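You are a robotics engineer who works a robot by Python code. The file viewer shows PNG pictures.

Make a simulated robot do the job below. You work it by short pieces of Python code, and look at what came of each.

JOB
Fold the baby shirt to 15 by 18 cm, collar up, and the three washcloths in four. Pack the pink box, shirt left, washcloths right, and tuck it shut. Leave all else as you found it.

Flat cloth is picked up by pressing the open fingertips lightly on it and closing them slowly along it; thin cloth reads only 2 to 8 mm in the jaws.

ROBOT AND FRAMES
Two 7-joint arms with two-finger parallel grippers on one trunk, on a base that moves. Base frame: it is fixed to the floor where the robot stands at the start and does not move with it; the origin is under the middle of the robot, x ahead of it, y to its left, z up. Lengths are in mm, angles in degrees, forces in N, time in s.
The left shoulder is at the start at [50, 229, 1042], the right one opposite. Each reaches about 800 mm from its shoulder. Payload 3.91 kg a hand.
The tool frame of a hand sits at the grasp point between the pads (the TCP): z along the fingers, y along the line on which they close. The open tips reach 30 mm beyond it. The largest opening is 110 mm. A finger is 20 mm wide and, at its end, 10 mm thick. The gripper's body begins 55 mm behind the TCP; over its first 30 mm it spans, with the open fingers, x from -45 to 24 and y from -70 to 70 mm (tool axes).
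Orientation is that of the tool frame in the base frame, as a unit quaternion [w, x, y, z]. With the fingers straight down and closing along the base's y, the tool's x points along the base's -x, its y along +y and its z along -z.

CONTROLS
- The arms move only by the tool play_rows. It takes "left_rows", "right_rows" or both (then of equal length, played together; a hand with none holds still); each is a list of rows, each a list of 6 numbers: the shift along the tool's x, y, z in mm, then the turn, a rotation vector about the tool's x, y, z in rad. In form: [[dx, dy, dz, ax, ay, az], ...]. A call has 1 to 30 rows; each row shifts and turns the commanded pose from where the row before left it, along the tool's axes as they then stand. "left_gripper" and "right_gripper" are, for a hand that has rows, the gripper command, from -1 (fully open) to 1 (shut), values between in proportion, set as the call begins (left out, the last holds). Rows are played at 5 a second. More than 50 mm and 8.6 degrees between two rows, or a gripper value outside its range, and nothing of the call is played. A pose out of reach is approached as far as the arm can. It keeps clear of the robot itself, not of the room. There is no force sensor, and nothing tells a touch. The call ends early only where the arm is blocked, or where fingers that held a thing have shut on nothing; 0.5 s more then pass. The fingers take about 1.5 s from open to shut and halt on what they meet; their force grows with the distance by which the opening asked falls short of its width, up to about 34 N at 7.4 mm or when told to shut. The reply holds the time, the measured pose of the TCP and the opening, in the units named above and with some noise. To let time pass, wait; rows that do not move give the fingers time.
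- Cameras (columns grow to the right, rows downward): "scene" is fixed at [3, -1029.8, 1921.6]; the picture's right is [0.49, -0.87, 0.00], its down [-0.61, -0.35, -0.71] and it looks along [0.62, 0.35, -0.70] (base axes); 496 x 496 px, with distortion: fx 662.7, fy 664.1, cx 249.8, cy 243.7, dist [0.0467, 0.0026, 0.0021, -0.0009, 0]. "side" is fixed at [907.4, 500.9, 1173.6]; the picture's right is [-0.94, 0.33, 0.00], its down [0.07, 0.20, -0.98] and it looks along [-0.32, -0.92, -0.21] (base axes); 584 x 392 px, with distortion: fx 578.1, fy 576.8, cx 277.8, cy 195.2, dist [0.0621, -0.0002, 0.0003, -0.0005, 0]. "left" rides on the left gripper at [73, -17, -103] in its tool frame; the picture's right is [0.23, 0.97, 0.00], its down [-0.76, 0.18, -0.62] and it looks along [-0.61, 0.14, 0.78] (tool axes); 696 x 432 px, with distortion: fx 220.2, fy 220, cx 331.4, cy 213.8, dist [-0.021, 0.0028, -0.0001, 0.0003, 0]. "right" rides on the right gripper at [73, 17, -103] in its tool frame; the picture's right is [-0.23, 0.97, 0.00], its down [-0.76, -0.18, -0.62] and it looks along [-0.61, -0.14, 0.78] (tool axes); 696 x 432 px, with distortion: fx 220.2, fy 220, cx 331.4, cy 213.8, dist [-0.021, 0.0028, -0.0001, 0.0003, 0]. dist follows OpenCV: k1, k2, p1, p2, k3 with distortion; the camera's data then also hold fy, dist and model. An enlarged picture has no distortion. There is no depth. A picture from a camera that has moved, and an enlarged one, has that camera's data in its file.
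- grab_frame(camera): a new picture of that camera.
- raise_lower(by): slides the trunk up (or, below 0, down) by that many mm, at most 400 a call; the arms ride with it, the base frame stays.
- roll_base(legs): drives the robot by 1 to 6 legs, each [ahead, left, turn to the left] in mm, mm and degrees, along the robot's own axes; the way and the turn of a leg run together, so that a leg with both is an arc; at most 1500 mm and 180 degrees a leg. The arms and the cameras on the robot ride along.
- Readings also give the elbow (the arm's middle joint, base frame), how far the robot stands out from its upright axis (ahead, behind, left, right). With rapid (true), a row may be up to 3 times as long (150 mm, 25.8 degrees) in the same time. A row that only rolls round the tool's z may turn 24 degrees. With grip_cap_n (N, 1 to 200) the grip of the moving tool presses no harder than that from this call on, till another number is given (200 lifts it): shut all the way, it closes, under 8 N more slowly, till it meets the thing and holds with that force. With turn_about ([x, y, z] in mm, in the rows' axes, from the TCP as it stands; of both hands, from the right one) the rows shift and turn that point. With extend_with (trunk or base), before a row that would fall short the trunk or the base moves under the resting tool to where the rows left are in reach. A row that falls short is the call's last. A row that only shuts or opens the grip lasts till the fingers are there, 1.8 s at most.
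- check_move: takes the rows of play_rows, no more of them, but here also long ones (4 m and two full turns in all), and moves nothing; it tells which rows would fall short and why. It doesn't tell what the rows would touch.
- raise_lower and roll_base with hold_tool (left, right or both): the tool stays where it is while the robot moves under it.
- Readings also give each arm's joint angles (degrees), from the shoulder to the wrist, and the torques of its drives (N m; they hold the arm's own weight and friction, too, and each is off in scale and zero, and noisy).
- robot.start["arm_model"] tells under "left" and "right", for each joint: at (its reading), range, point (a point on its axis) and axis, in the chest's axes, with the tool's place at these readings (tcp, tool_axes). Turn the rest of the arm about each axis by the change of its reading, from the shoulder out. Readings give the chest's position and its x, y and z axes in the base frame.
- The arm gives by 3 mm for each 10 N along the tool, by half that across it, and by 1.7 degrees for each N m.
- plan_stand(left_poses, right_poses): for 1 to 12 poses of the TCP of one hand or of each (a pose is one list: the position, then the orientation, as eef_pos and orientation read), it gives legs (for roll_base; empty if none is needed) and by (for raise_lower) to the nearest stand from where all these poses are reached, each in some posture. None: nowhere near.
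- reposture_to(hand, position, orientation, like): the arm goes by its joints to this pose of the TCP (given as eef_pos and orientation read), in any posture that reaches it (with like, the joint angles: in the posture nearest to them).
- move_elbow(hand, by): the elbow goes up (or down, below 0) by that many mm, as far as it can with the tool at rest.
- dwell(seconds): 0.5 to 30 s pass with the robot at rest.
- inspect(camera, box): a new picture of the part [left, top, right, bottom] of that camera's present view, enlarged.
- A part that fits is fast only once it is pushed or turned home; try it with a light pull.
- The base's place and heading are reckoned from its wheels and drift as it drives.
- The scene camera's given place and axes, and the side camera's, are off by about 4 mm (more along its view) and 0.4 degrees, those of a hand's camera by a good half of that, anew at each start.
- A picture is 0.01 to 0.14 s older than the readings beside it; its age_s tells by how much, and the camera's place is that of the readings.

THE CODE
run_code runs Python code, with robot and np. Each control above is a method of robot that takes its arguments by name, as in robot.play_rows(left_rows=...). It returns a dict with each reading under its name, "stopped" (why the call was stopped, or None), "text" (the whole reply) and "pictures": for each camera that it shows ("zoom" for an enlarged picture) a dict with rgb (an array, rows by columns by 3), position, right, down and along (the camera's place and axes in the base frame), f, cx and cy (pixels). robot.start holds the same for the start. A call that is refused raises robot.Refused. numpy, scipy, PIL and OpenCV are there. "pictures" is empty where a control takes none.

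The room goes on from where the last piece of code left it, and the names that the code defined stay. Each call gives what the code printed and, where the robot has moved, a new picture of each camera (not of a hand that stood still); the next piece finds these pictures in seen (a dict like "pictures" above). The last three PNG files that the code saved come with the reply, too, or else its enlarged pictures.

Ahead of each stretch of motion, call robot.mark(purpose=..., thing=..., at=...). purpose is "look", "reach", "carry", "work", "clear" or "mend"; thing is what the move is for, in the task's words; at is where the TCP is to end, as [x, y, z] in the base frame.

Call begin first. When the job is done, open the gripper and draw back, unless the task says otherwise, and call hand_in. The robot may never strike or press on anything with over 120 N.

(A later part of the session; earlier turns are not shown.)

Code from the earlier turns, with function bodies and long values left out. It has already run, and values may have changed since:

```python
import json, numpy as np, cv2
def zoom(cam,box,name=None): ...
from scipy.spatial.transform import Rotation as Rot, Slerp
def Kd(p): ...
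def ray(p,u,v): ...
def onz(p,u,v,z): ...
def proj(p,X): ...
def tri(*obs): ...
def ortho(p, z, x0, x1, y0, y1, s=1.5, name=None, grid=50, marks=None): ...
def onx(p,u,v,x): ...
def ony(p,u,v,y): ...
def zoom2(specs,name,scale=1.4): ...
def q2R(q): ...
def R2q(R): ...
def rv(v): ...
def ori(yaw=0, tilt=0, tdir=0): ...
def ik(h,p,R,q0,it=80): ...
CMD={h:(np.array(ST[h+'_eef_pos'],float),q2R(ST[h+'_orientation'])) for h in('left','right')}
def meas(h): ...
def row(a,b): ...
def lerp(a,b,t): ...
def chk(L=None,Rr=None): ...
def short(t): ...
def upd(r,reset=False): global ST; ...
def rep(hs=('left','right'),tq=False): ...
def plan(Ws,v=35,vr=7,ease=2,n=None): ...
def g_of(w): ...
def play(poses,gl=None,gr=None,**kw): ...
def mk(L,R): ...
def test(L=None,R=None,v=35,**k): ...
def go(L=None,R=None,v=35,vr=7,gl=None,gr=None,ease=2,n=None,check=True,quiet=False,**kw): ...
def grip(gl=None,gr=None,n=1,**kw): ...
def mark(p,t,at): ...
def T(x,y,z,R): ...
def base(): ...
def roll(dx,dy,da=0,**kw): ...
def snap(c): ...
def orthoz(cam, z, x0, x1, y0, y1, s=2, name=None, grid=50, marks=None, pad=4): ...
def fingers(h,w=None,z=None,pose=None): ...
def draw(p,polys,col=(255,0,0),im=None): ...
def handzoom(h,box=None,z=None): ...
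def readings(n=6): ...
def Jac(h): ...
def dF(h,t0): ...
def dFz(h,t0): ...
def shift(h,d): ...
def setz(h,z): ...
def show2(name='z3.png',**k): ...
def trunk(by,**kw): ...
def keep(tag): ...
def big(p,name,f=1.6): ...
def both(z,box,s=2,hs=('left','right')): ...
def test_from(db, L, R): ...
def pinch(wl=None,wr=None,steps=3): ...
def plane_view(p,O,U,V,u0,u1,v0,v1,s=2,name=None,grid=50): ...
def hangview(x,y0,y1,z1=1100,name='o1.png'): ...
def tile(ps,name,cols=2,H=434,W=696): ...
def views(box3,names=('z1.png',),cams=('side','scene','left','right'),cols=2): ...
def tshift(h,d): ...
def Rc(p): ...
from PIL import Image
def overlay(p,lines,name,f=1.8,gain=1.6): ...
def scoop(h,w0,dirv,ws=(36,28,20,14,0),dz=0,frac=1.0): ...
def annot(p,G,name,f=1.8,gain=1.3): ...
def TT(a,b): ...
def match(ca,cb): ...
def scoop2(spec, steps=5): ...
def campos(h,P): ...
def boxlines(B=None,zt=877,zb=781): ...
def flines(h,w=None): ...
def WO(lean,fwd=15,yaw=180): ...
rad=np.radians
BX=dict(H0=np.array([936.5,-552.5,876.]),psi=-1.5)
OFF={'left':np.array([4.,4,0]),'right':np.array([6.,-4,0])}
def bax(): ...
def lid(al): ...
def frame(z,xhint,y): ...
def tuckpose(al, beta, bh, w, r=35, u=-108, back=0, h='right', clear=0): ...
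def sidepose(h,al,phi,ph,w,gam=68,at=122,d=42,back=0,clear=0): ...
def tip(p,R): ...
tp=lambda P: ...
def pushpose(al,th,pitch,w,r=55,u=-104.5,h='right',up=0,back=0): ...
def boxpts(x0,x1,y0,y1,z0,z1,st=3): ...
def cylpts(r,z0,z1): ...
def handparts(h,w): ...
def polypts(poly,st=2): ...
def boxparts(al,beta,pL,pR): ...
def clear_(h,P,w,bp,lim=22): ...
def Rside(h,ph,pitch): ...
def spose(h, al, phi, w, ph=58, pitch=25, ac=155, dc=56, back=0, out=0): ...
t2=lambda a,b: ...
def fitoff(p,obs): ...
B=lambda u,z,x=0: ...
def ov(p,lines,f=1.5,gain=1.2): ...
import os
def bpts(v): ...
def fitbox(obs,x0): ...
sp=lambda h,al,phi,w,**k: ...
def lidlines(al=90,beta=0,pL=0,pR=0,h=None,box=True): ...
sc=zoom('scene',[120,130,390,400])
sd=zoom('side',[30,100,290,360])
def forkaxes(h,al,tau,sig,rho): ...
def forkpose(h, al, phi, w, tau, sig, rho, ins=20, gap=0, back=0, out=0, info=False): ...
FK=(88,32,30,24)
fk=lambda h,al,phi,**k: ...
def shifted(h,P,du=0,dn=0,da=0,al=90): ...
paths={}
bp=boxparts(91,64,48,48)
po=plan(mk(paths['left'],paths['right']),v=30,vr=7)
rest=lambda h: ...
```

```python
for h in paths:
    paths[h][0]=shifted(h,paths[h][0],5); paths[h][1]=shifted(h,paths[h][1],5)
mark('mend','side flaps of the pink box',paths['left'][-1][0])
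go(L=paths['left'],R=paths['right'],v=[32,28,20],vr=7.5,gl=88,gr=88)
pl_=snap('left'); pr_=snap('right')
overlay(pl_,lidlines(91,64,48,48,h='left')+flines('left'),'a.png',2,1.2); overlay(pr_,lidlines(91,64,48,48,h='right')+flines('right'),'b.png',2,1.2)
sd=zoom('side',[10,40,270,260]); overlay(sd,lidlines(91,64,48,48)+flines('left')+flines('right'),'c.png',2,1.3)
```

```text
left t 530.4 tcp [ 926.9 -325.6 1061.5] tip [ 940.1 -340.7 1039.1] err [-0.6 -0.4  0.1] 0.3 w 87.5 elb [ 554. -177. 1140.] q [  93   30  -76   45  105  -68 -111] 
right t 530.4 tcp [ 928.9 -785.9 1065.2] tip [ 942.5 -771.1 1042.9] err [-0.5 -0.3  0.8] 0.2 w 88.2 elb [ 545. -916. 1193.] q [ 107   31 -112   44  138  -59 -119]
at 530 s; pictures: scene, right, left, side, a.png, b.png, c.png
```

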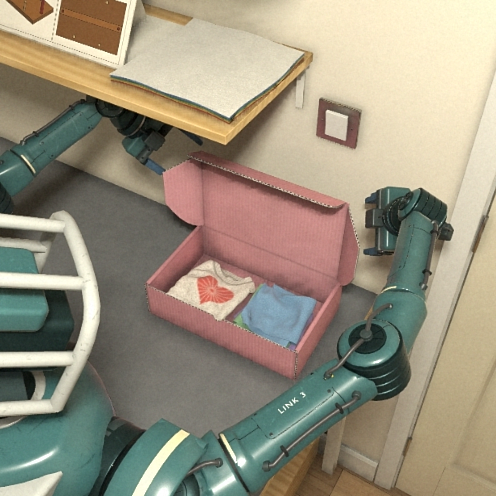

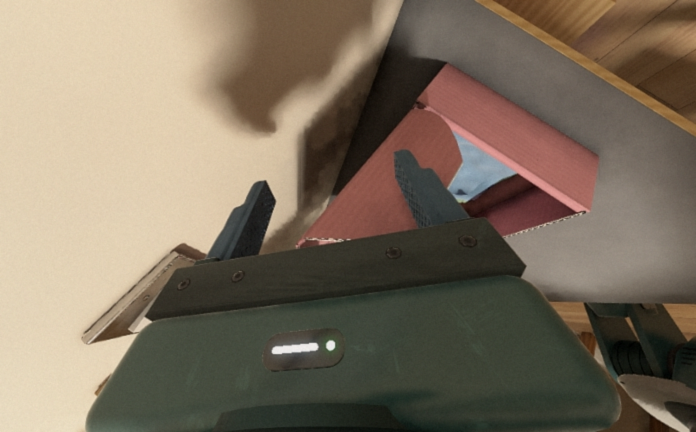

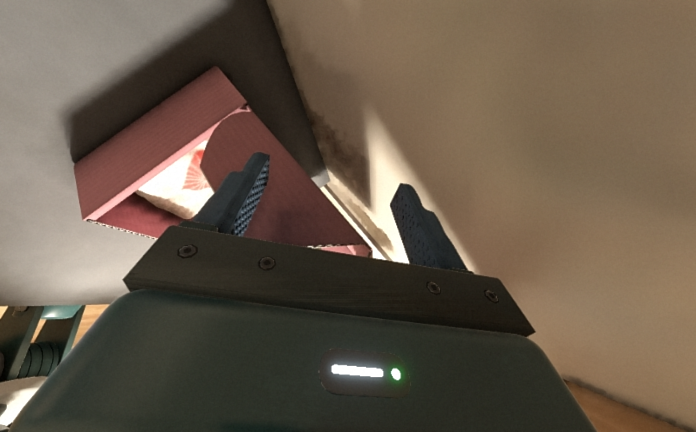

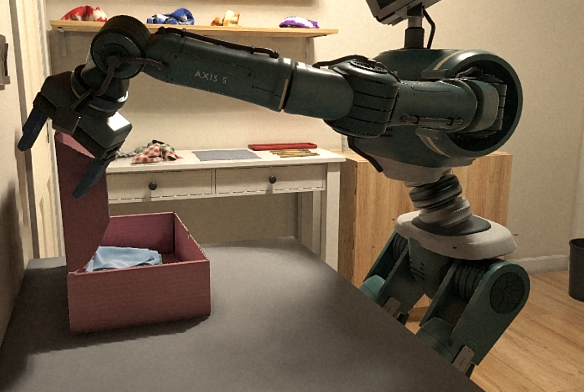

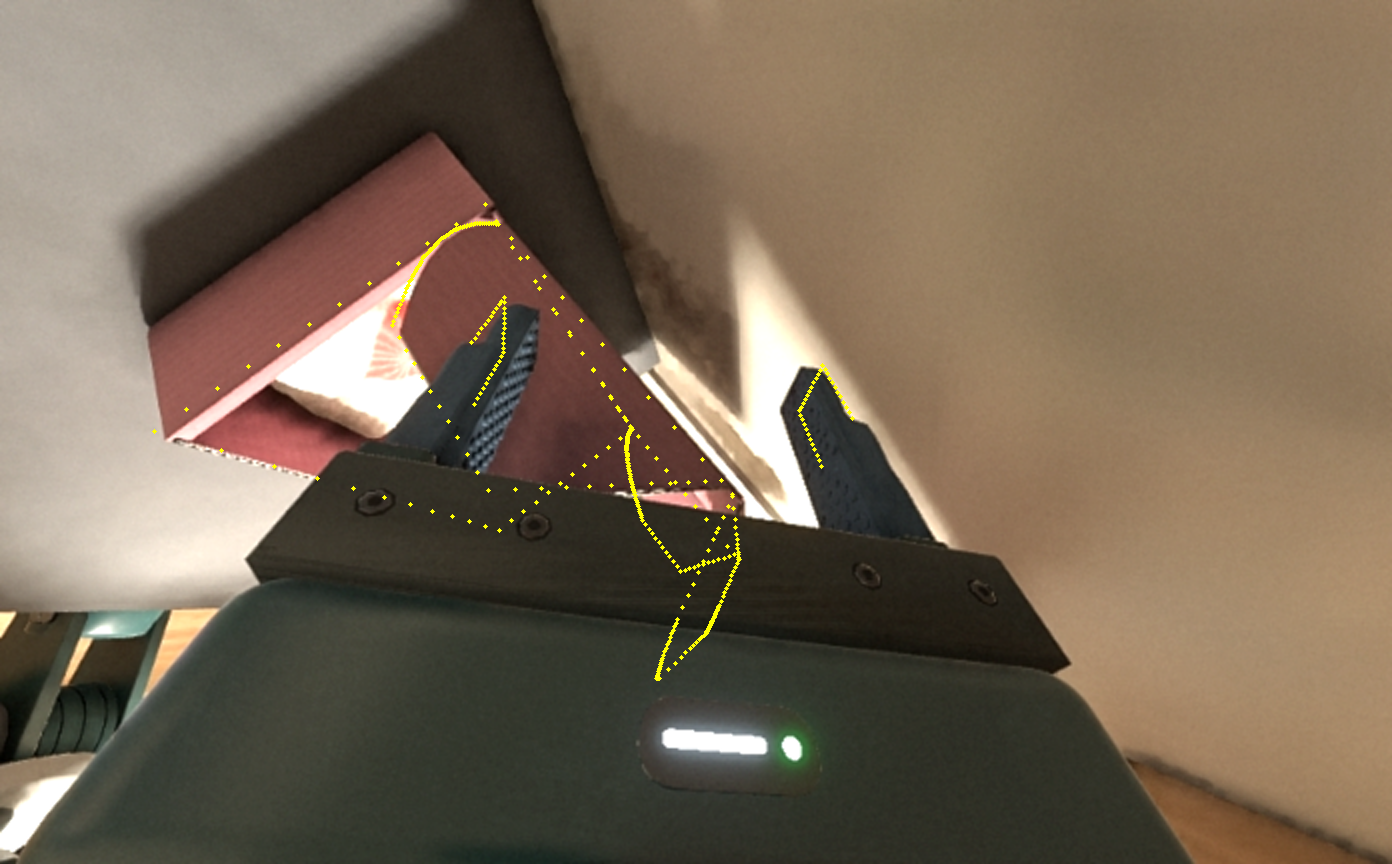

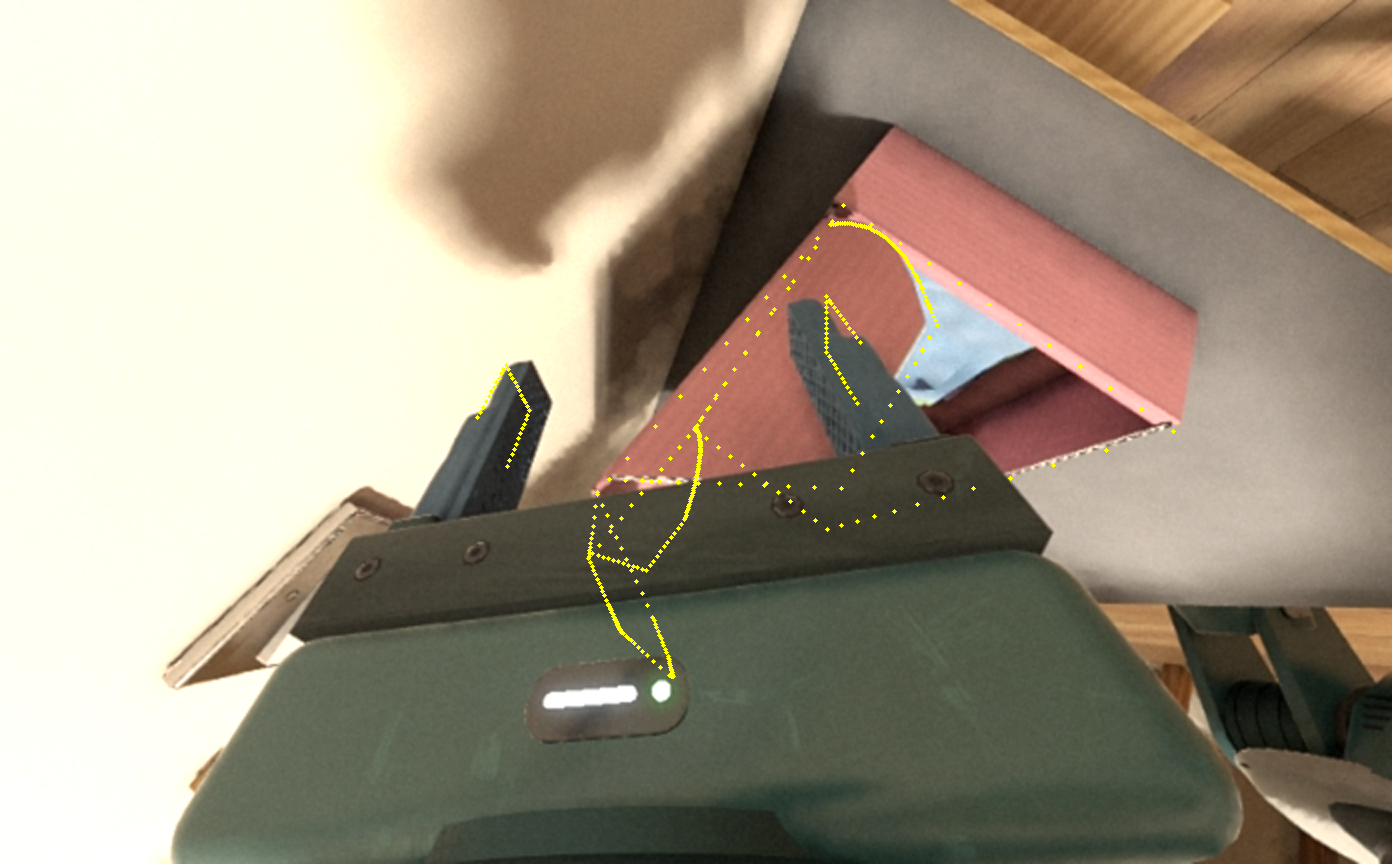

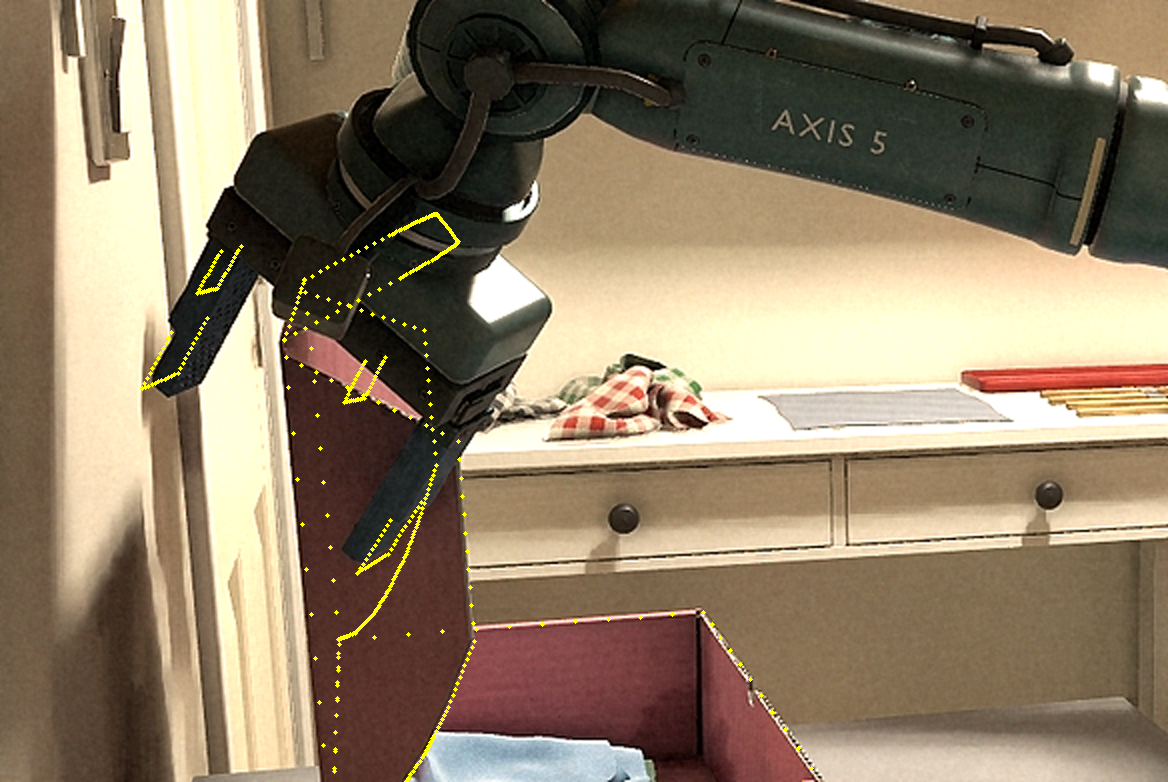

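```python
seq=[(91,48,2,4),(91,62,0,4),(91,78,0,4),(90.5,96,0,4)]
mark('work','side flaps of the pink box',fk('left',90.5,96,gap=4)[0])
go(L=[fk('left',al,p,out=o,gap=g) for al,p,o,g in seq],R=[fk('right',al,p,out=o,gap=g) for al,p,o,g in seq],v=10,ease=1)
pl_=zoom('left',[60,40,480,300]); pr_=zoom('right',[200,40,620,300])
A=ov(pl_,lidlines(90.5,64,96,96,h='left'),1.1,1.3); B_=ov(pr_,lidlines(90.5,64,96,96,h='right'),1.1,1.1); os.remove('tmp.png')
Image.fromarray(np.hstack([A,B_])).save('a.png')
sc=zoom('scene',[140,110,410,380]); overlay(sc,lidlines(90.5,64,96,96),'b.png',2,1.0)
sd=zoom('side',[10,80,270,340]); overlay(sd,lidlines(90.5,64,96,96),'c.png',2,1.3)
```

```text
left t 532.1 tcp [ 906.8 -379.  1061.9] tip [ 920.1 -394.1 1039.7] err [-0.4  2.8  0.3] 0.3 w 87.7 elb [ 551. -170. 1141.] q [ 93  31 -79  58 102 -63 -99] 
right t 532.1 tcp [ 910.3 -731.8 1064.9] tip [ 924.2 -717.2 1042.7] err [-0.2 -3.2  0.3] 0.6 w 88.4 elb [ 538. -921. 1207.] q [ 110   32 -114   58  132  -51 -108]
at 532 s; pictures: scene, right, left, side, a.png, b.png, c.png
```

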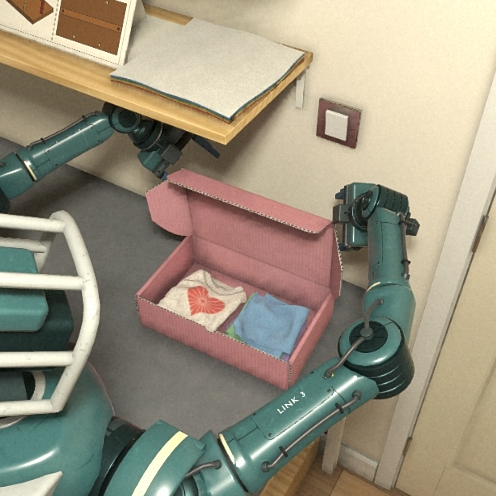

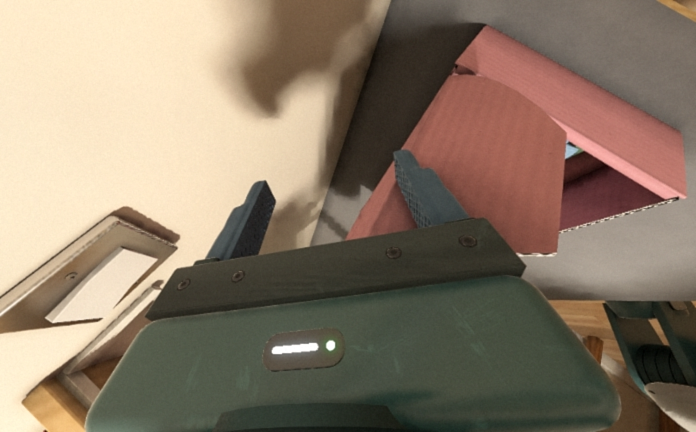

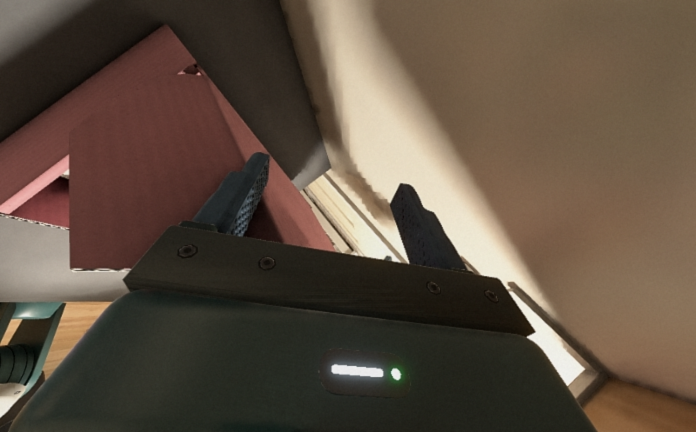

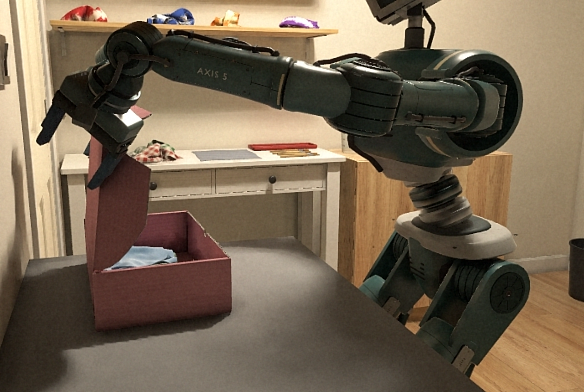

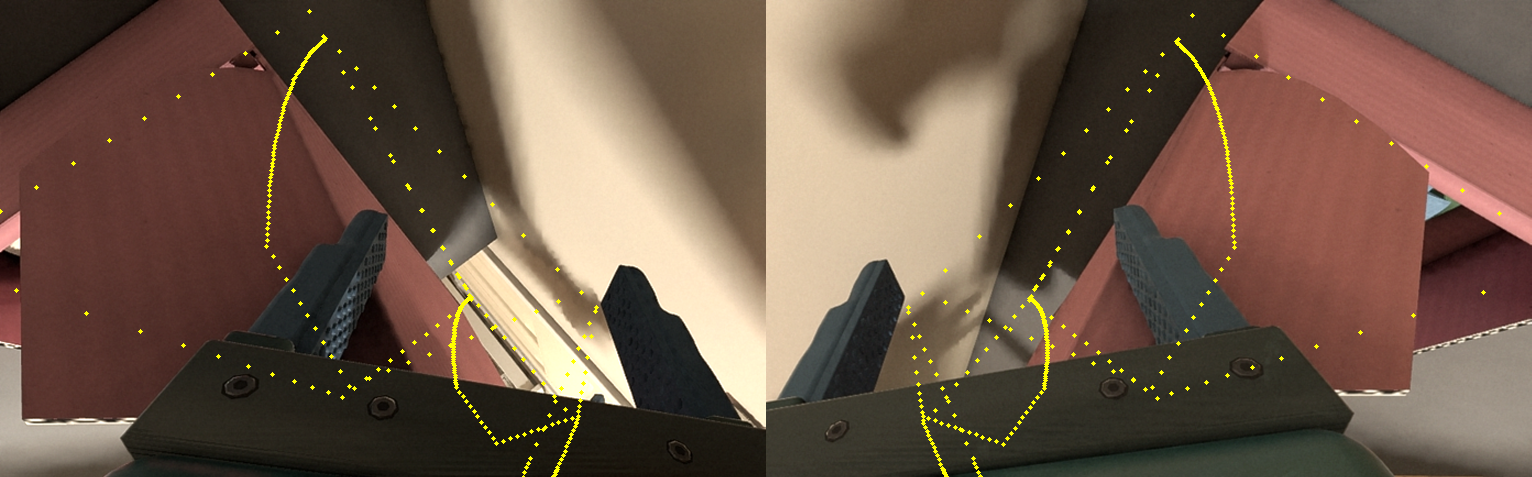

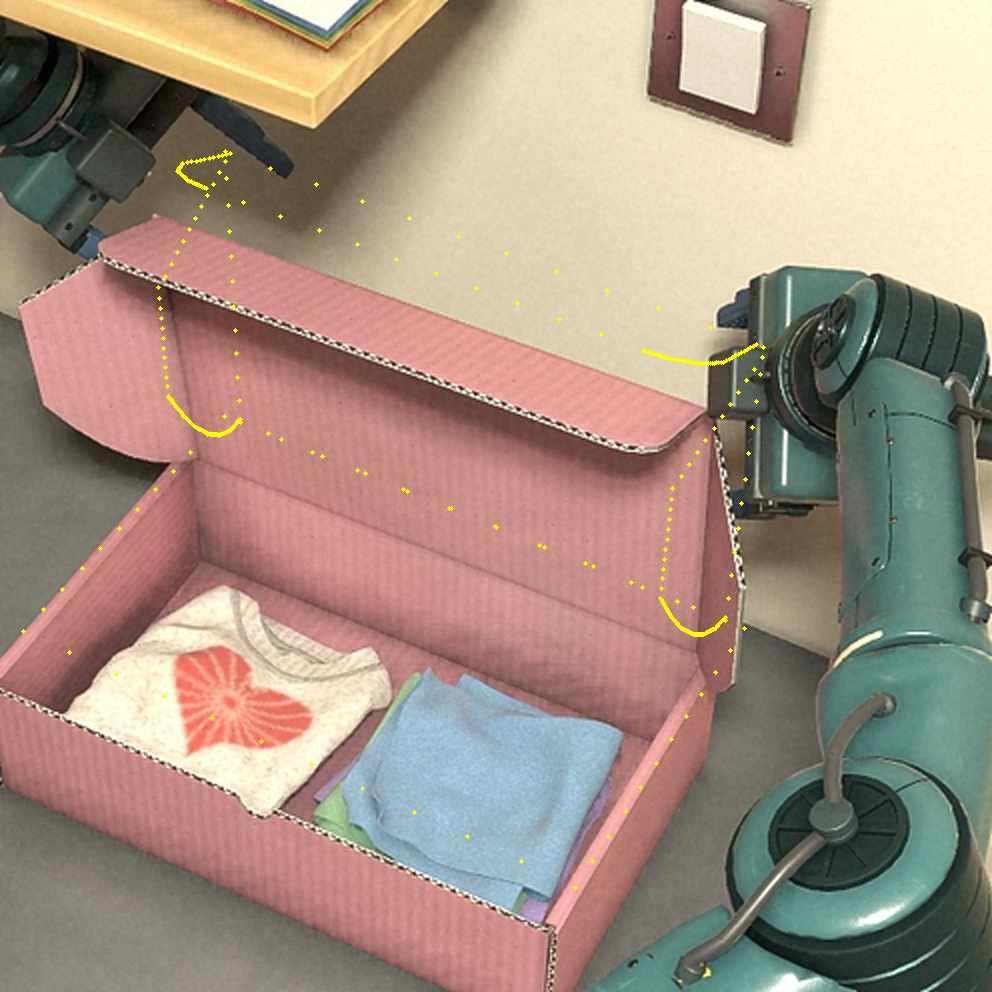

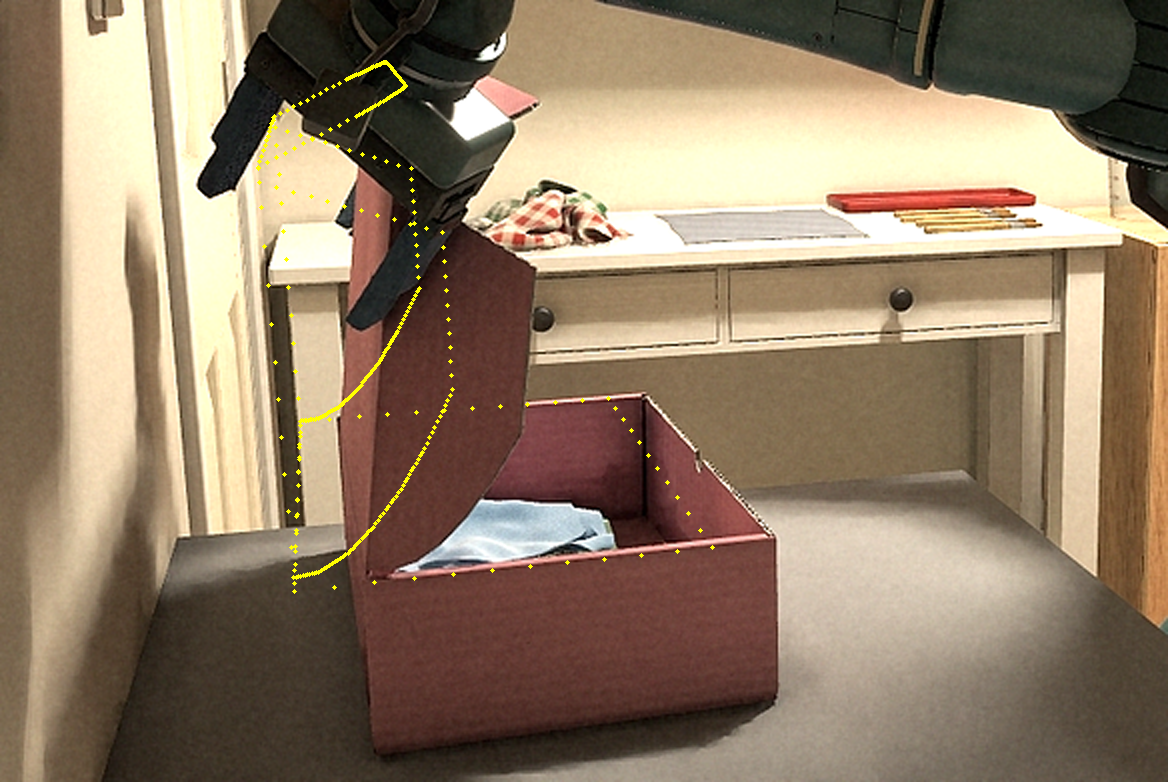

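```python
rep(tq=True)
sc=zoom('scene',[125,140,385,400]); sd=zoom('side',[50,85,250,345])
big(sc,'a.png',2); big(sd,'b.png',2)
z=zoom('scene',[135,140,205,210]); z2=zoom('scene',[305,185,385,265])
Image.fromarray(np.hstack([z['rgb'],z2['rgb']])).resize((1488,744)).save('c.png')
```

```text
left t 532.1 tcp [ 906.8 -379.  1061.9] tip [ 920.1 -394.1 1039.7] err [-0.4  2.8  0.3] 0.3 w 87.7 elb [ 551. -170. 1141.] q [ 93  31 -79  58 102 -63 -99] [17.41, -3.46, 6.04, 2.31, 1.11, 0.87, 0.26]
right t 532.1 tcp [ 910.3 -731.8 1064.9] tip [ 924.2 -717.2 1042.7] err [-0.2 -3.2  0.3] 0.6 w 88.4 elb [ 538. -921. 1207.] q [ 110   32 -114   58  132  -51 -108] [16.61, -4.58, 6.33, -0.55, 1.06, 0.52, 0.15]
at 532 s; pictures: a.png, b.png, c.png
```

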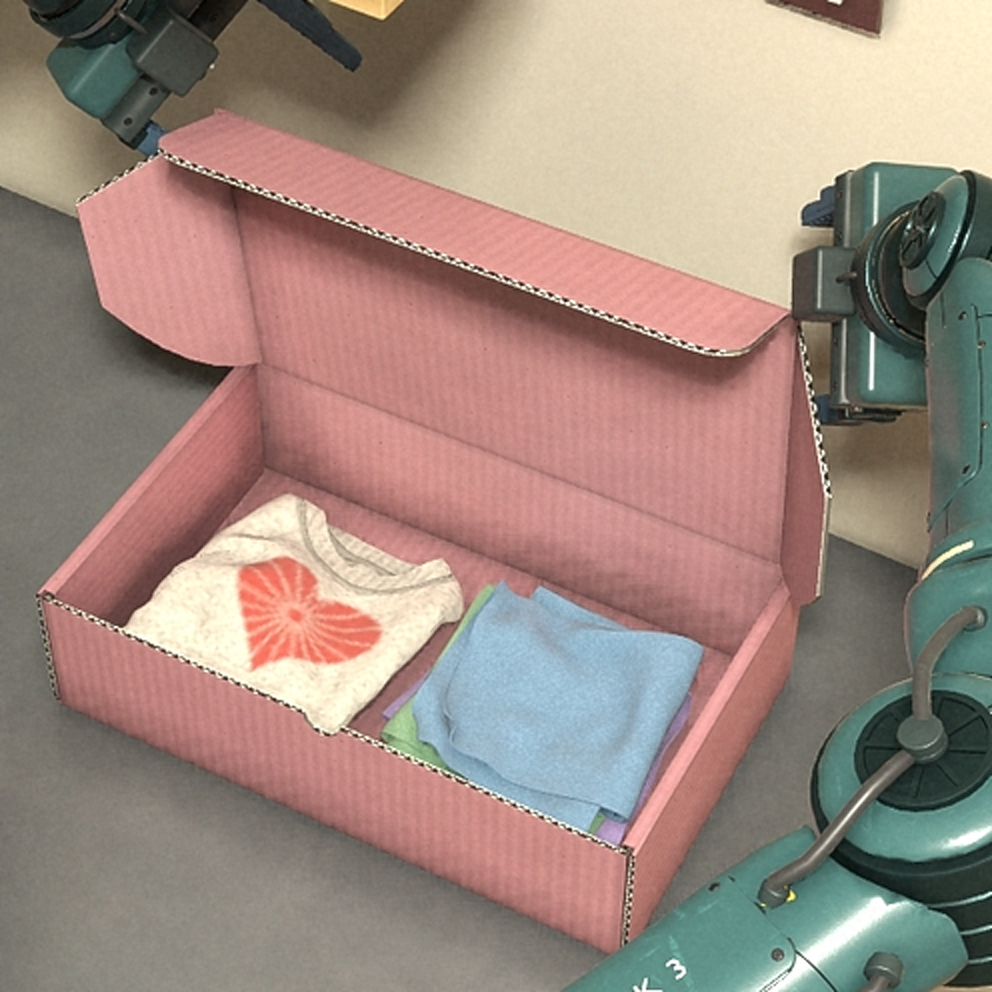

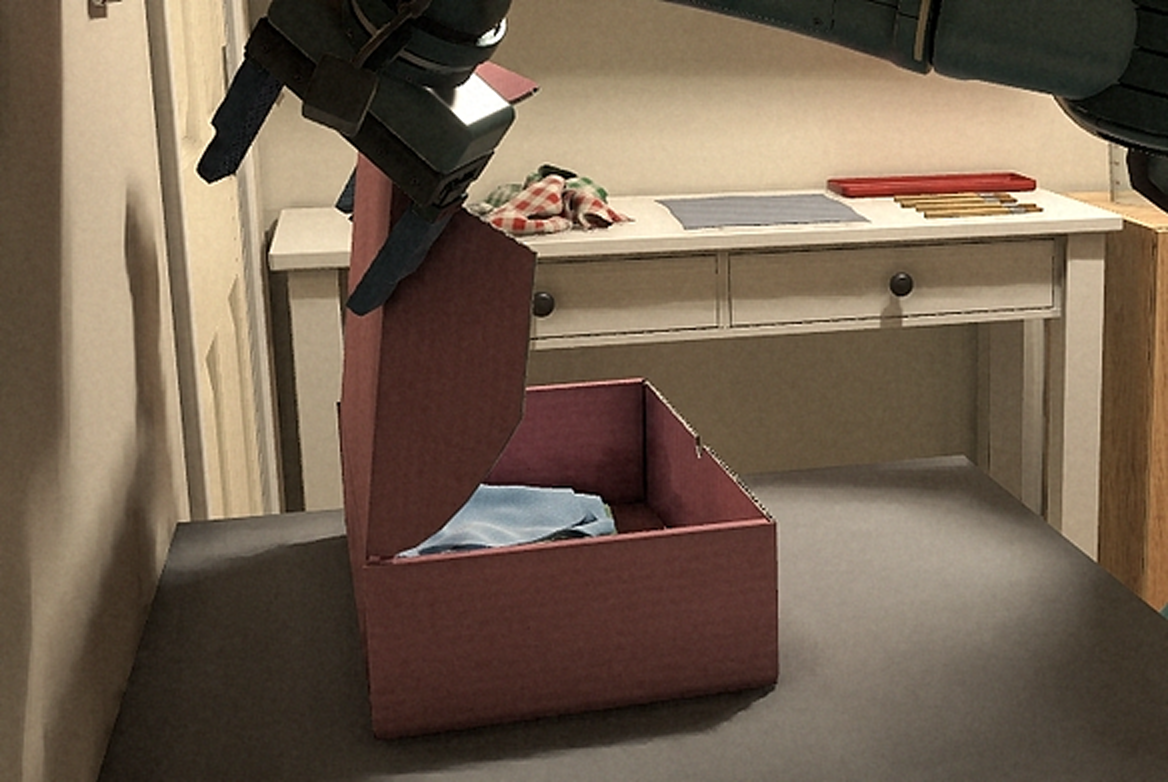

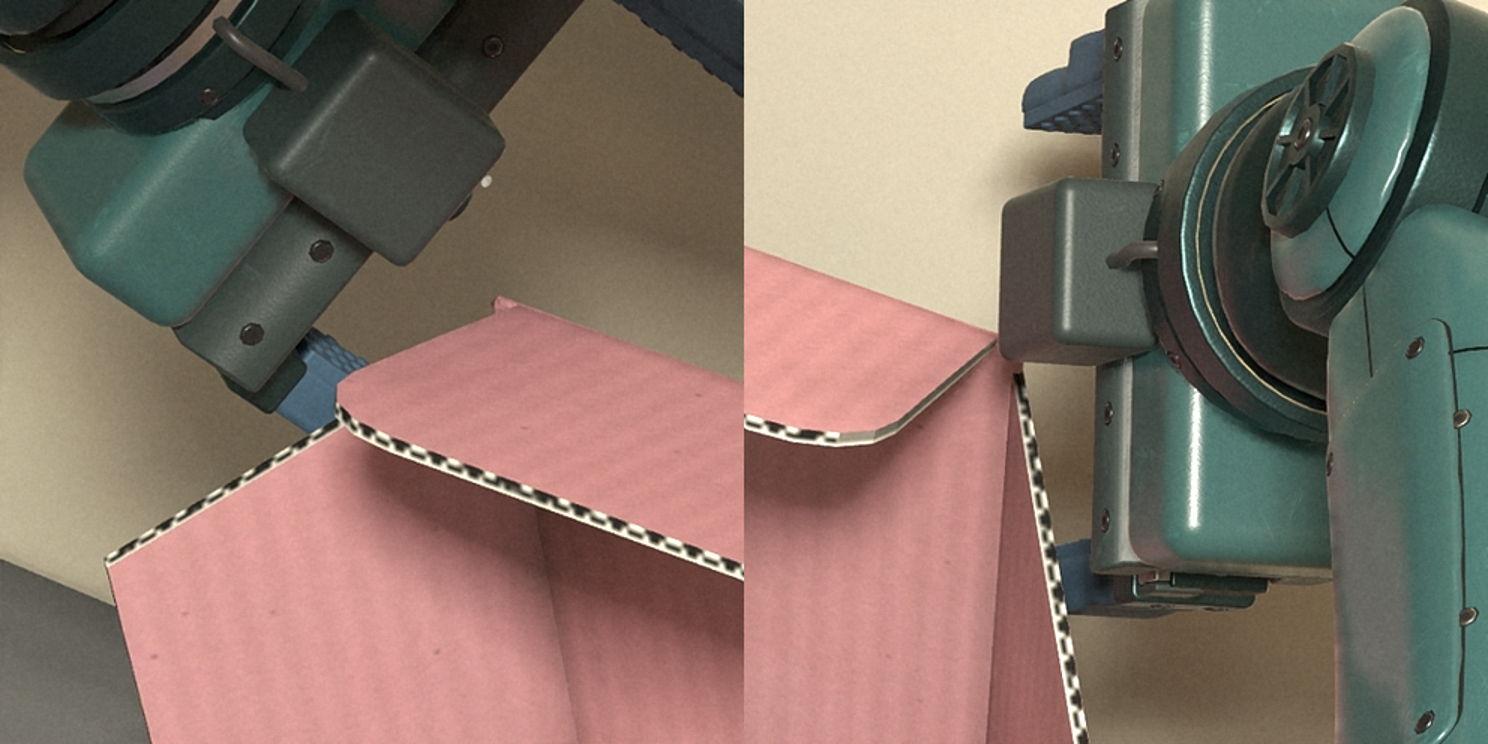

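```python
print(t2((38,595),(776,521)),t2((236,367),(365,565)),t2((78,202),(537,254)),t2((103,309),(524,418)),t2((636,850),(646,379)))
vs=fitbox([(sc,2,{'FL':(38,595),'FR':(636,850),'BL':(236,367),'FLb':(58,702),'KR':(795,316),'KL':(217,110),'SLt':(78,202),'SLb':(103,309),'SRt':(830,500),'SRb':(820,597)}),
           (sd,2,{'BL':(365,565),'FL':(776,521),'FR':(646,379),'SLt':(537,254),'SLb':(524,418)})],[890,-555,-.5,83,68,54,54])
BX['H0']=np.array([vs[0],vs[1],876]); BX['psi']=vs[2]
for h in('left','right'): print(clear_(h,meas(h),88,boxparts(vs[3],64,vs[5],vs[6]),lim=15))
overlay(sc,lidlines(vs[3],64,vs[5],vs[6]),'a.png',2,1.0); overlay(sd,lidlines(vs[3],64,vs[5],vs[6]),'b.png',2,1.3)
```

```text
(array([ 677.4, -376.8,  876.1]), [3.9, 3.9]) (array([ 887.3, -369.5,  875.1]), [8.4, 8.4]) (array([ 806.9, -328.7, 1038.2]), [1.0, 1.0]) (array([ 814.6, -331. ,  957. ]), [3.1, 3.1]) (array([ 684.6, -735.3,  876.1]), [0.1, 0.1])
Hx,Hy,psi,al,beta,pL,pR [ 891.6 -552.2    1.    82.6   68.    46.4   55.1] rms 2.62
{'f-/lid': 2.8, 'f-/sL': 3.2, 'xmax': 960}
{'f+/lid': 1.2, 'f+/sR': 1.1, 'body/tuck': 15.0, 'xmax': 957}
at 532 s; pictures: a.png, b.png
```

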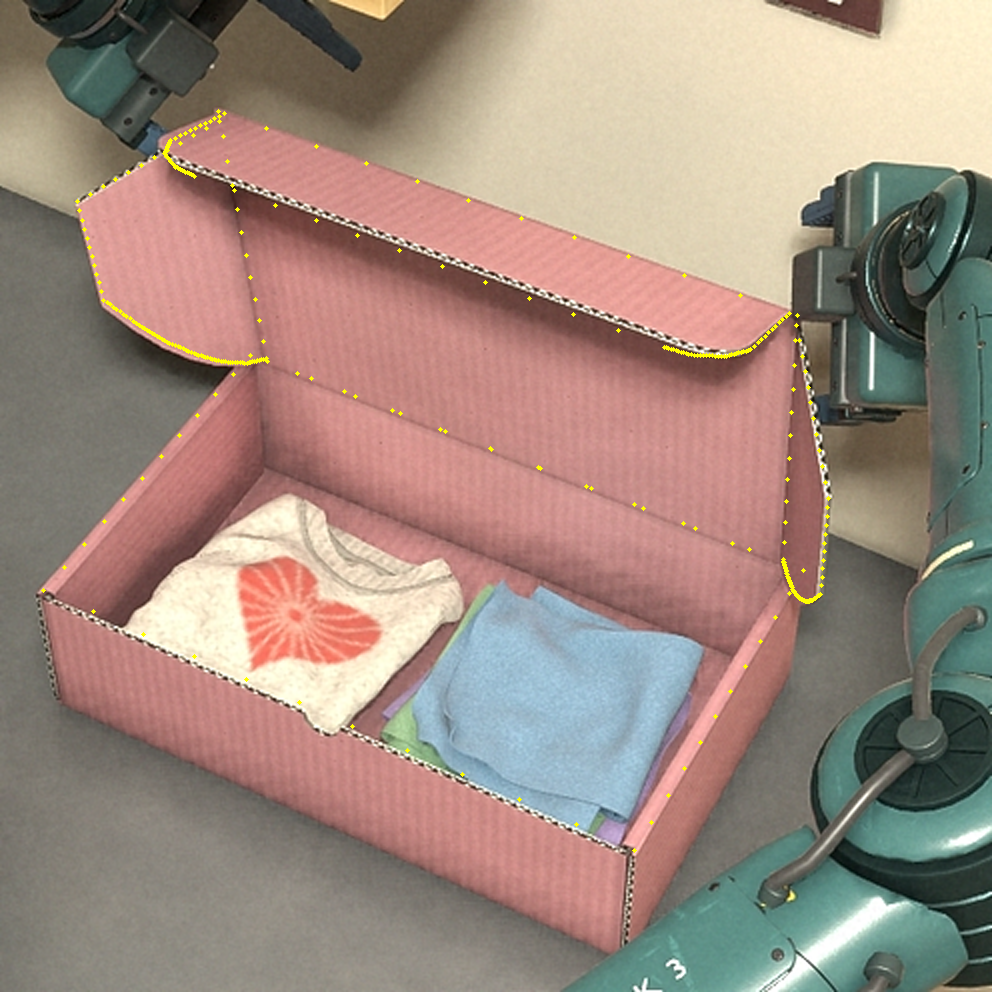

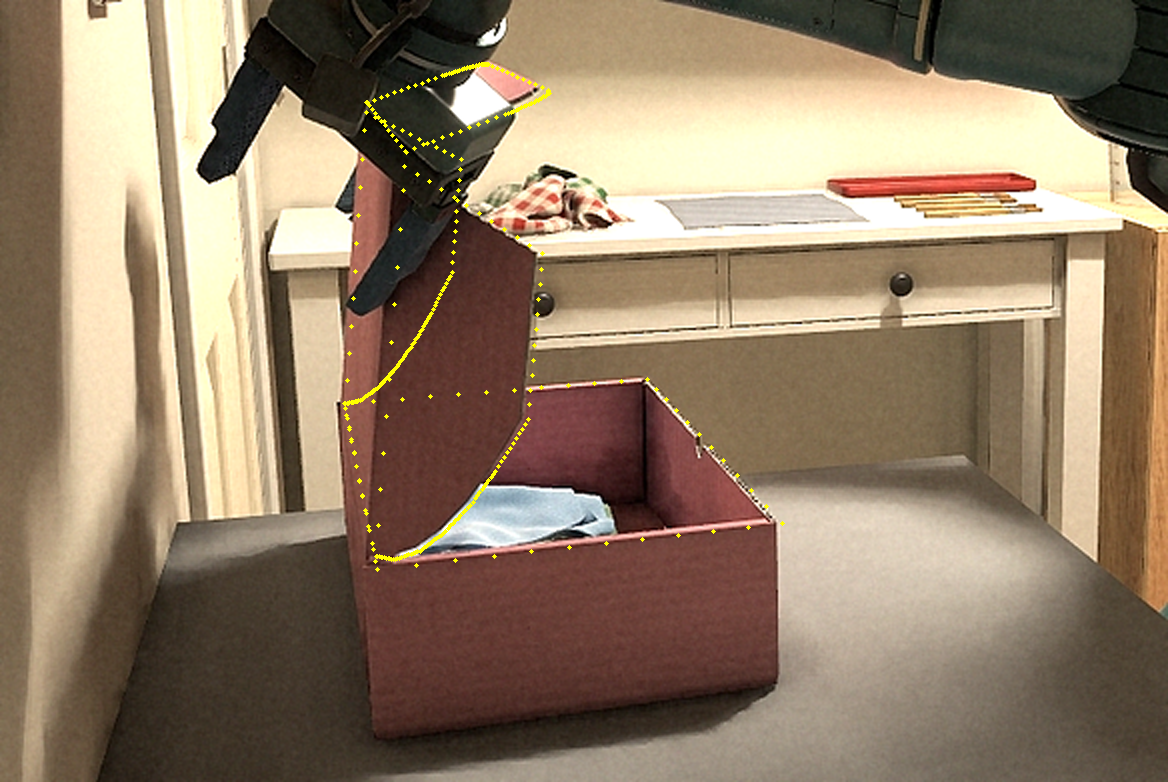

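```python
sdf=snap('side'); o,r_=ray(sdf,118,23); print('wrist top',(o+r_*(-285-o[1])/r_[1]).round(0), 'wrist centre est',(tp(meas('left'))-205*meas('left')[1][:,2]).round(0))
res=[]
for w in(95,104):
  for tau in(5,12,20):
    for sig in(22,30,38):
      for rho in(44,52):
        par=(w,tau,sig,rho); inf=forkpose('left',90,96,*par,gap=4,info=True)
        u,n,a,x,g,z,R_=forkaxes('left',90,tau,sig,rho); nn=lambda p:np.cos(rad(p))*n+np.sin(rad(p))*u
        if inf['d']<44 or -g@nn(55)<0.12: continue
        m=99
        for al,phi,out in((91,48,3),(91,70,0),(90,96,0),(34,96,0)):
            P=forkpose('left',al,phi,*par,out=out,gap=4); c=clear_('left',P,w,boxparts(al,64,phi,phi),lim=25)
            m=min([m]+[v for k,v in c.items() if k.split('/')[0] in('body','wrist','cam') or k.endswith('walls')])
        P=forkpose('left',90,96,*par,gap=4)
        print(par,inf,'pad',round(-g@nn(48),2),round(-g@nn(60),2),'tipfirst',round(-z@nn(48),2),'clear',m,'top',round((tp(P)-205*z)[2]+50))
```

```text
wrist top [ 845. -285. 1234.] wrist centre est [ 829. -291. 1192.]
(95, 5, 22, 44) {'aB': 162, 'd': 60, 'uA': -59} pad 0.01 0.21 tipfirst 0.22 clear 16.3 top 1287
(95, 5, 22, 52) {'aB': 160, 'd': 51, 'uA': -66} pad 0.15 0.34 tipfirst 0.22 clear 15.1 top 1286
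(95, 5, 30, 52) {'aB': 152, 'd': 50, 'uA': -59} pad 0.12 0.3 tipfirst 0.32 clear 15.3 top 1270
(95, 5, 38, 52) {'aB': 145, 'd': 49, 'uA': -50} pad 0.08 0.25 tipfirst 0.41 clear 18.3 top 1251
(95, 12, 22, 44) {'aB': 155, 'd': 54, 'uA': -58} pad 0.04 0.23 tipfirst 0.15 clear 10.1 top 1281
(95, 12, 22, 52) {'aB': 154, 'd': 44, 'uA': -65} pad 0.18 0.36 tipfirst 0.15 clear 9.2 top 1281
(95, 12, 30, 44) {'aB': 149, 'd': 53, 'uA': -51} pad 0.02 0.21 tipfirst 0.25 clear 12.9 top 1265
(95, 20, 22, 44) {'aB': 148, 'd': 46, 'uA': -57} pad 0.09 0.26 tipfirst 0.07 clear 3.6 top 1272
(95, 20, 30, 44) {'aB': 142, 'd': 44, 'uA': -50} pad 0.07 0.24 tipfirst 0.17 clear 7.9 top 1257
(104, 5, 22, 44) {'aB': 159, 'd': 67, 'uA': -65} pad 0.01 0.21 tipfirst 0.22 clear 13.0 top 1285
(104, 5, 22, 52) {'aB': 157, 'd': 56, 'uA': -73} pad 0.15 0.34 tipfirst 0.22 clear 11.5 top 1285
(104, 5, 30, 52) {'aB': 148, 'd': 55, 'uA': -65} pad 0.12 0.3 tipfirst 0.32 clear 11.3 top 1268
(104, 5, 38, 52) {'aB': 141, 'd': 55, 'uA': -56} pad 0.08 0.25 tipfirst 0.41 clear 13.5 top 1248
(104, 12, 22, 44) {'aB': 151, 'd': 60, 'uA': -64} pad 0.04 0.23 tipfirst 0.15 clear 6.7 top 1279
(104, 12, 22, 52) {'aB': 150, 'd': 49, 'uA': -72} pad 0.18 0.36 tipfirst 0.15 clear 5.7 top 1279
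(104, 12, 30, 44) {'aB': 144, 'd': 58, 'uA': -57} pad 0.02 0.21 tipfirst 0.25 clear 8.9 top 1263
(104, 12, 30, 52) {'aB': 142, 'd': 47, 'uA': -64} pad 0.16 0.33 tipfirst 0.25 clear 6.8 top 1263
(104, 12, 38, 52) {'aB': 134, 'd': 46, 'uA': -56} pad 0.13 0.29 tipfirst 0.35 clear 10.1 top 1244
(104, 20, 22, 44) {'aB': 144, 'd': 51, 'uA': -63} pad 0.09 0.26 tipfirst 0.07 clear 1.3 top 1269
(104, 20, 30, 44) {'aB': 136, 'd': 49, 'uA': -56} pad 0.07 0.24 tipfirst 0.17 clear 4.0 top 1254
(104, 20, 38, 44) {'aB': 130, 'd': 46, 'uA': -48} pad 0.05 0.21 tipfirst 0.28 clear 9.1 top 1236
at 532 s; pictures: none, as the robot has not moved
```

```python
BX['H0']=np.array([891.,-553.5,876]); BX['psi']=1.0
FK=(102,7,34,53)
print(fk('left',90,96,gap=4,info=True))
u,n,a,x,g,z,R_=forkaxes('left',90,*FK[1:]); print('pad',-g@nn(48),-g@nn(60),'x',x,'z',z)
paths={}
for h in('left','right'):
    P0=fk(h,91,48,out=12,gap=4); c=CMD[h]
    sl=Slerp([0,1],Rot.from_matrix([c[1],P0[1]]))
    v1=T(*tp(shifted(h,c,40,0,2)),sl(0.25).as_matrix())
    v2=T(*tp(shifted(h,P0,12,8,0)),sl(0.75).as_matrix())
    paths[h]=[v1,v2,P0]
    print(h,tp(c).round(0),[tp(x).round(0) for x in paths[h]])
po=plan(mk(paths['left'],paths['right']),v=15,vr=7)
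for al in(83,91):
    print(al,[clear_('left',P,100,boxparts(al,64,48,48),lim=14) for P in po['left']])
print('top',[round((tp(P)-205*P[1][:,2])[2]+45) for P in po['left']])
rest=lambda h:[fk(h,91,48,out=2,gap=4),fk(h,91,72,gap=4),fk(h,90,96,gap=3)]+[fk(h,al,96) for al in(75,60,45,33)]
print(test(L=paths['left']+rest('left'),R=paths['right']+rest('right')))
for al in (40,33,30): print(al,clear_('left',fk('left',al,96),102,boxparts(al,64,96,96),lim=25))
```

```text
{'aB': 143, 'd': 50, 'uA': -60}
pad 0.1287620520657102 0.301942721470718 x [ 0.82  0.51 -0.24] z [ 0.11 -0.56 -0.82]
left [ 921. -397. 1039.] [array([ 920., -357., 1041.]), array([ 908., -358., 1039.]), array([ 901., -370., 1039.])]
right [ 924. -714. 1042.] [array([ 925., -754., 1044.]), array([ 923., -749., 1042.]), array([ 915., -737., 1042.])]
83 [{'f-/lid': 8.1, 'f-/sL': 7.6, 'xmax': 965}, {'xmax': 965}, {'xmax': 965}, {'xmax': 963}, {'xmax': 958}, {'xmax': 962}, {'xmax': 968}, {'xmax': 971}]
91 [{'f-/lid': 11.0, 'f-/sL': -1.4, 'xmax': 965}, {'f-/sL': 6.9, 'xmax': 965}, {'xmax': 965}, {'xmax': 963}, {'xmax': 958}, {'xmax': 962}, {'xmax': 968}, {'f-/sL': 11.9, 'xmax': 971}]
top [1237, 1239, 1242, 1244, 1247, 1249, 1251, 1253]
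right hand would fall short: row 5 (row 5: the arm is stretched; short by 9.0 mm and 6.0 degrees; another posture of the arm reaches the last pose; with extend_with the robot looks for a place from which the rows are in reach)
40 {'f+/lid': 0.7, 'f+/tuck': 0.2, 'f-/sL': 0.0, 'body/tuck': 9.4, 'xmax': 761}
33 {'f+/lid': 0.7, 'f+/tuck': 0.2, 'f-/walls': 24.7, 'f-/sL': 0.0, 'body/tuck': 9.4, 'xmax': 756}
30 {'f+/lid': 0.7, 'f+/tuck': 0.2, 'f-/walls': 17.2, 'f-/sL': 0.0, 'body/tuck': 9.4, 'xmax': 754}
at 532 s; pictures: scene, side
```

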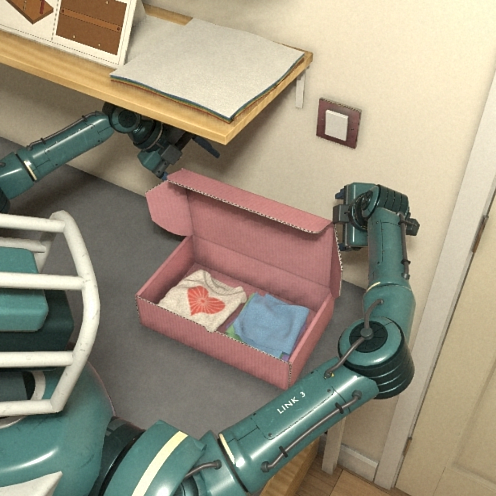

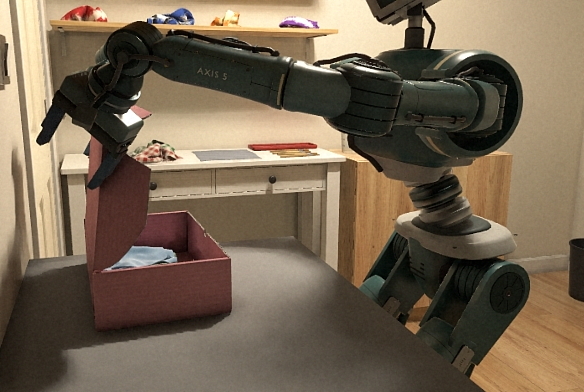

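```python
def mkpaths():
    paths={}
    for h in('left','right'):
        P0=fk(h,91,48,out=10,gap=4); c=CMD[h]
        sl=Slerp([0,1],Rot.from_matrix([c[1],P0[1]]))
        v1=T(*tp(shifted(h,c,38,-3,2)),sl(0.2).as_matrix())
        v2=T(*tp(shifted(h,P0,12,3,0)),sl(0.7).as_matrix())
        paths[h]=[v1,v2,P0]
    return paths
for FK in((102,12,34,50),(104,14,36,50),(104,16,36,48),(104,18,38,48),(104,12,38,52)):
    u,n,a,x,g,z,R_=forkaxes('left',90,*FK[1:]); paths=mkpaths()
    print(FK,fk('left',90,96,gap=4,info=True),'pad',round(-g@nn(48),2),round(-g@nn(60),2),'tip',round(-z@nn(48),2),clear_('left',fk('left',33,96),FK[0],boxparts(33,64,96,96),lim=25))
    print('   ',test(L=paths['left']+rest('left'),R=paths['right']+rest('right'))[:150])
```

```text
(102, 12, 34, 50) {'aB': 140, 'd': 48, 'uA': -57} pad 0.11 0.28 tip 0.3 {'f+/lid': 0.3, 'f+/tuck': 0.3, 'f-/walls': 24.2, 'f-/sL': 0.1, 'body/tuck': 7.6, 'xmax': 759}
    right hand would fall short: row 5 (row 5: the arm is stretched; short by 3.0 mm and 2.0 degrees; another posture of the arm reaches the last pose; wi
(104, 14, 36, 50) {'aB': 135, 'd': 46, 'uA': -56} pad 0.12 0.28 tip 0.31 {'f+/lid': 0.9, 'f+/tuck': 0.2, 'f-/walls': 23.2, 'f-/sL': 0.1, 'body/tuck': 6.3, 'xmax': 765}
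    every row is in reach
(104, 16, 36, 48) {'aB': 134, 'd': 47, 'uA': -54} pad 0.1 0.26 tip 0.29 {'f+/lid': 0.4, 'f+/tuck': 0.2, 'f-/walls': 22.3, 'f-/sL': 0.3, 'body/tuck': 6.5, 'xmax': 765}
    every row is in reach
(104, 18, 38, 48) {'aB': 131, 'd': 43, 'uA': -52} pad 0.1 0.26 tip 0.29 {'f+/lid': 1.1, 'f+/tuck': 0.2, 'f-/walls': 23.2, 'f-/sL': 0.3, 'body/tuck': 6.5, 'xmax': 770}
    every row is in reach
(104, 12, 38, 52) {'aB': 134, 'd': 46, 'uA': -56} pad 0.13 0.29 tip 0.35 {'f+/lid': 0.9, 'f+/tuck': 0.2, 'f-/walls': 23.6, 'f-/sL': 0.3, 'body/tuck': 8.1, 'xmax': 766}
    every row is in reach
at 532 s; pictures: scene, side
```

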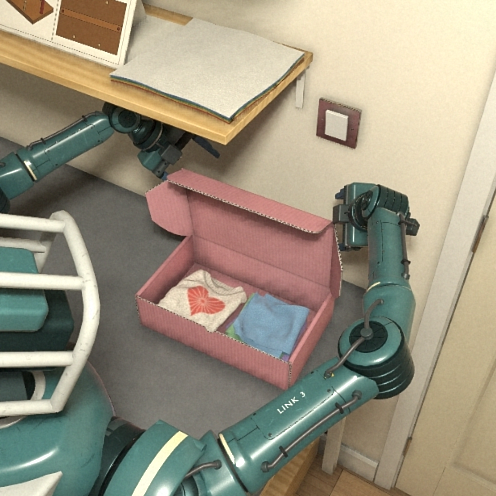

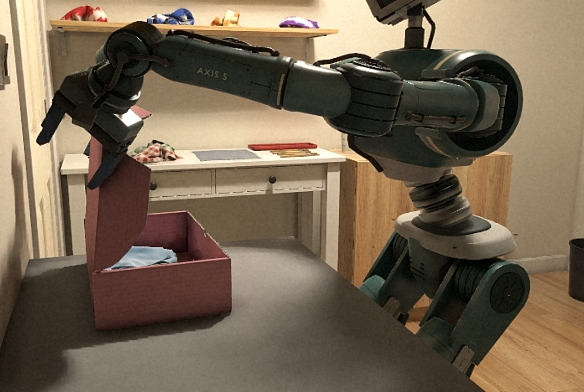

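```python
FK=(106,12,38,51); paths=mkpaths()
print(fk('left',90,96,gap=4,info=True))
mark('mend','side flaps of the pink box',paths['left'][-1][0])
go(L=paths['left'],R=paths['right'],v=15,vr=7,gl=106,gr=106)
pl_=snap('left'); pr_=snap('right')
overlay(pl_,lidlines(91,64,48,48,h='left')+flines('left'),'a.png',2,1.2); overlay(pr_,lidlines(91,64,48,48,h='right')+flines('right'),'b.png',2,1.2)
sd=zoom('side',[10,80,270,340]); overlay(sd,lidlines(91,64,48,48)+flines('left')+flines('right'),'c.png',2,1.3)
```

```text
{'aB': 134, 'd': 48, 'uA': -56}
right hand would fall short: row 8 (row 8: joint 4 at its end (1 is at the shoulder); short by 5.0 mm and 3.0 degrees; the last pose is in reach with the trunk moved by 100.0 mm; with extend_with the robot looks for a place from which the rows are in reach)
Traceback (most recent call last):
  File "code210", line 5, in <module>
    go(L=paths['left'],R=paths['right'],v=15,vr=7,gl=106,gr=106)
    ~~^^^^^^^^^^^^^^^^^^^^^^^^^^^^^^^^^^^^^^^^^^^^^^^^^^^^^^^^^^
  File "code10", line 68, in go
    print(t); raise RuntimeError('not in reach')
              ^^^^^^^^^^^^^^^^^^^^^^^^^^^^^^^^^^
RuntimeError: not in reach
at 532 s; pictures: scene, side
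```

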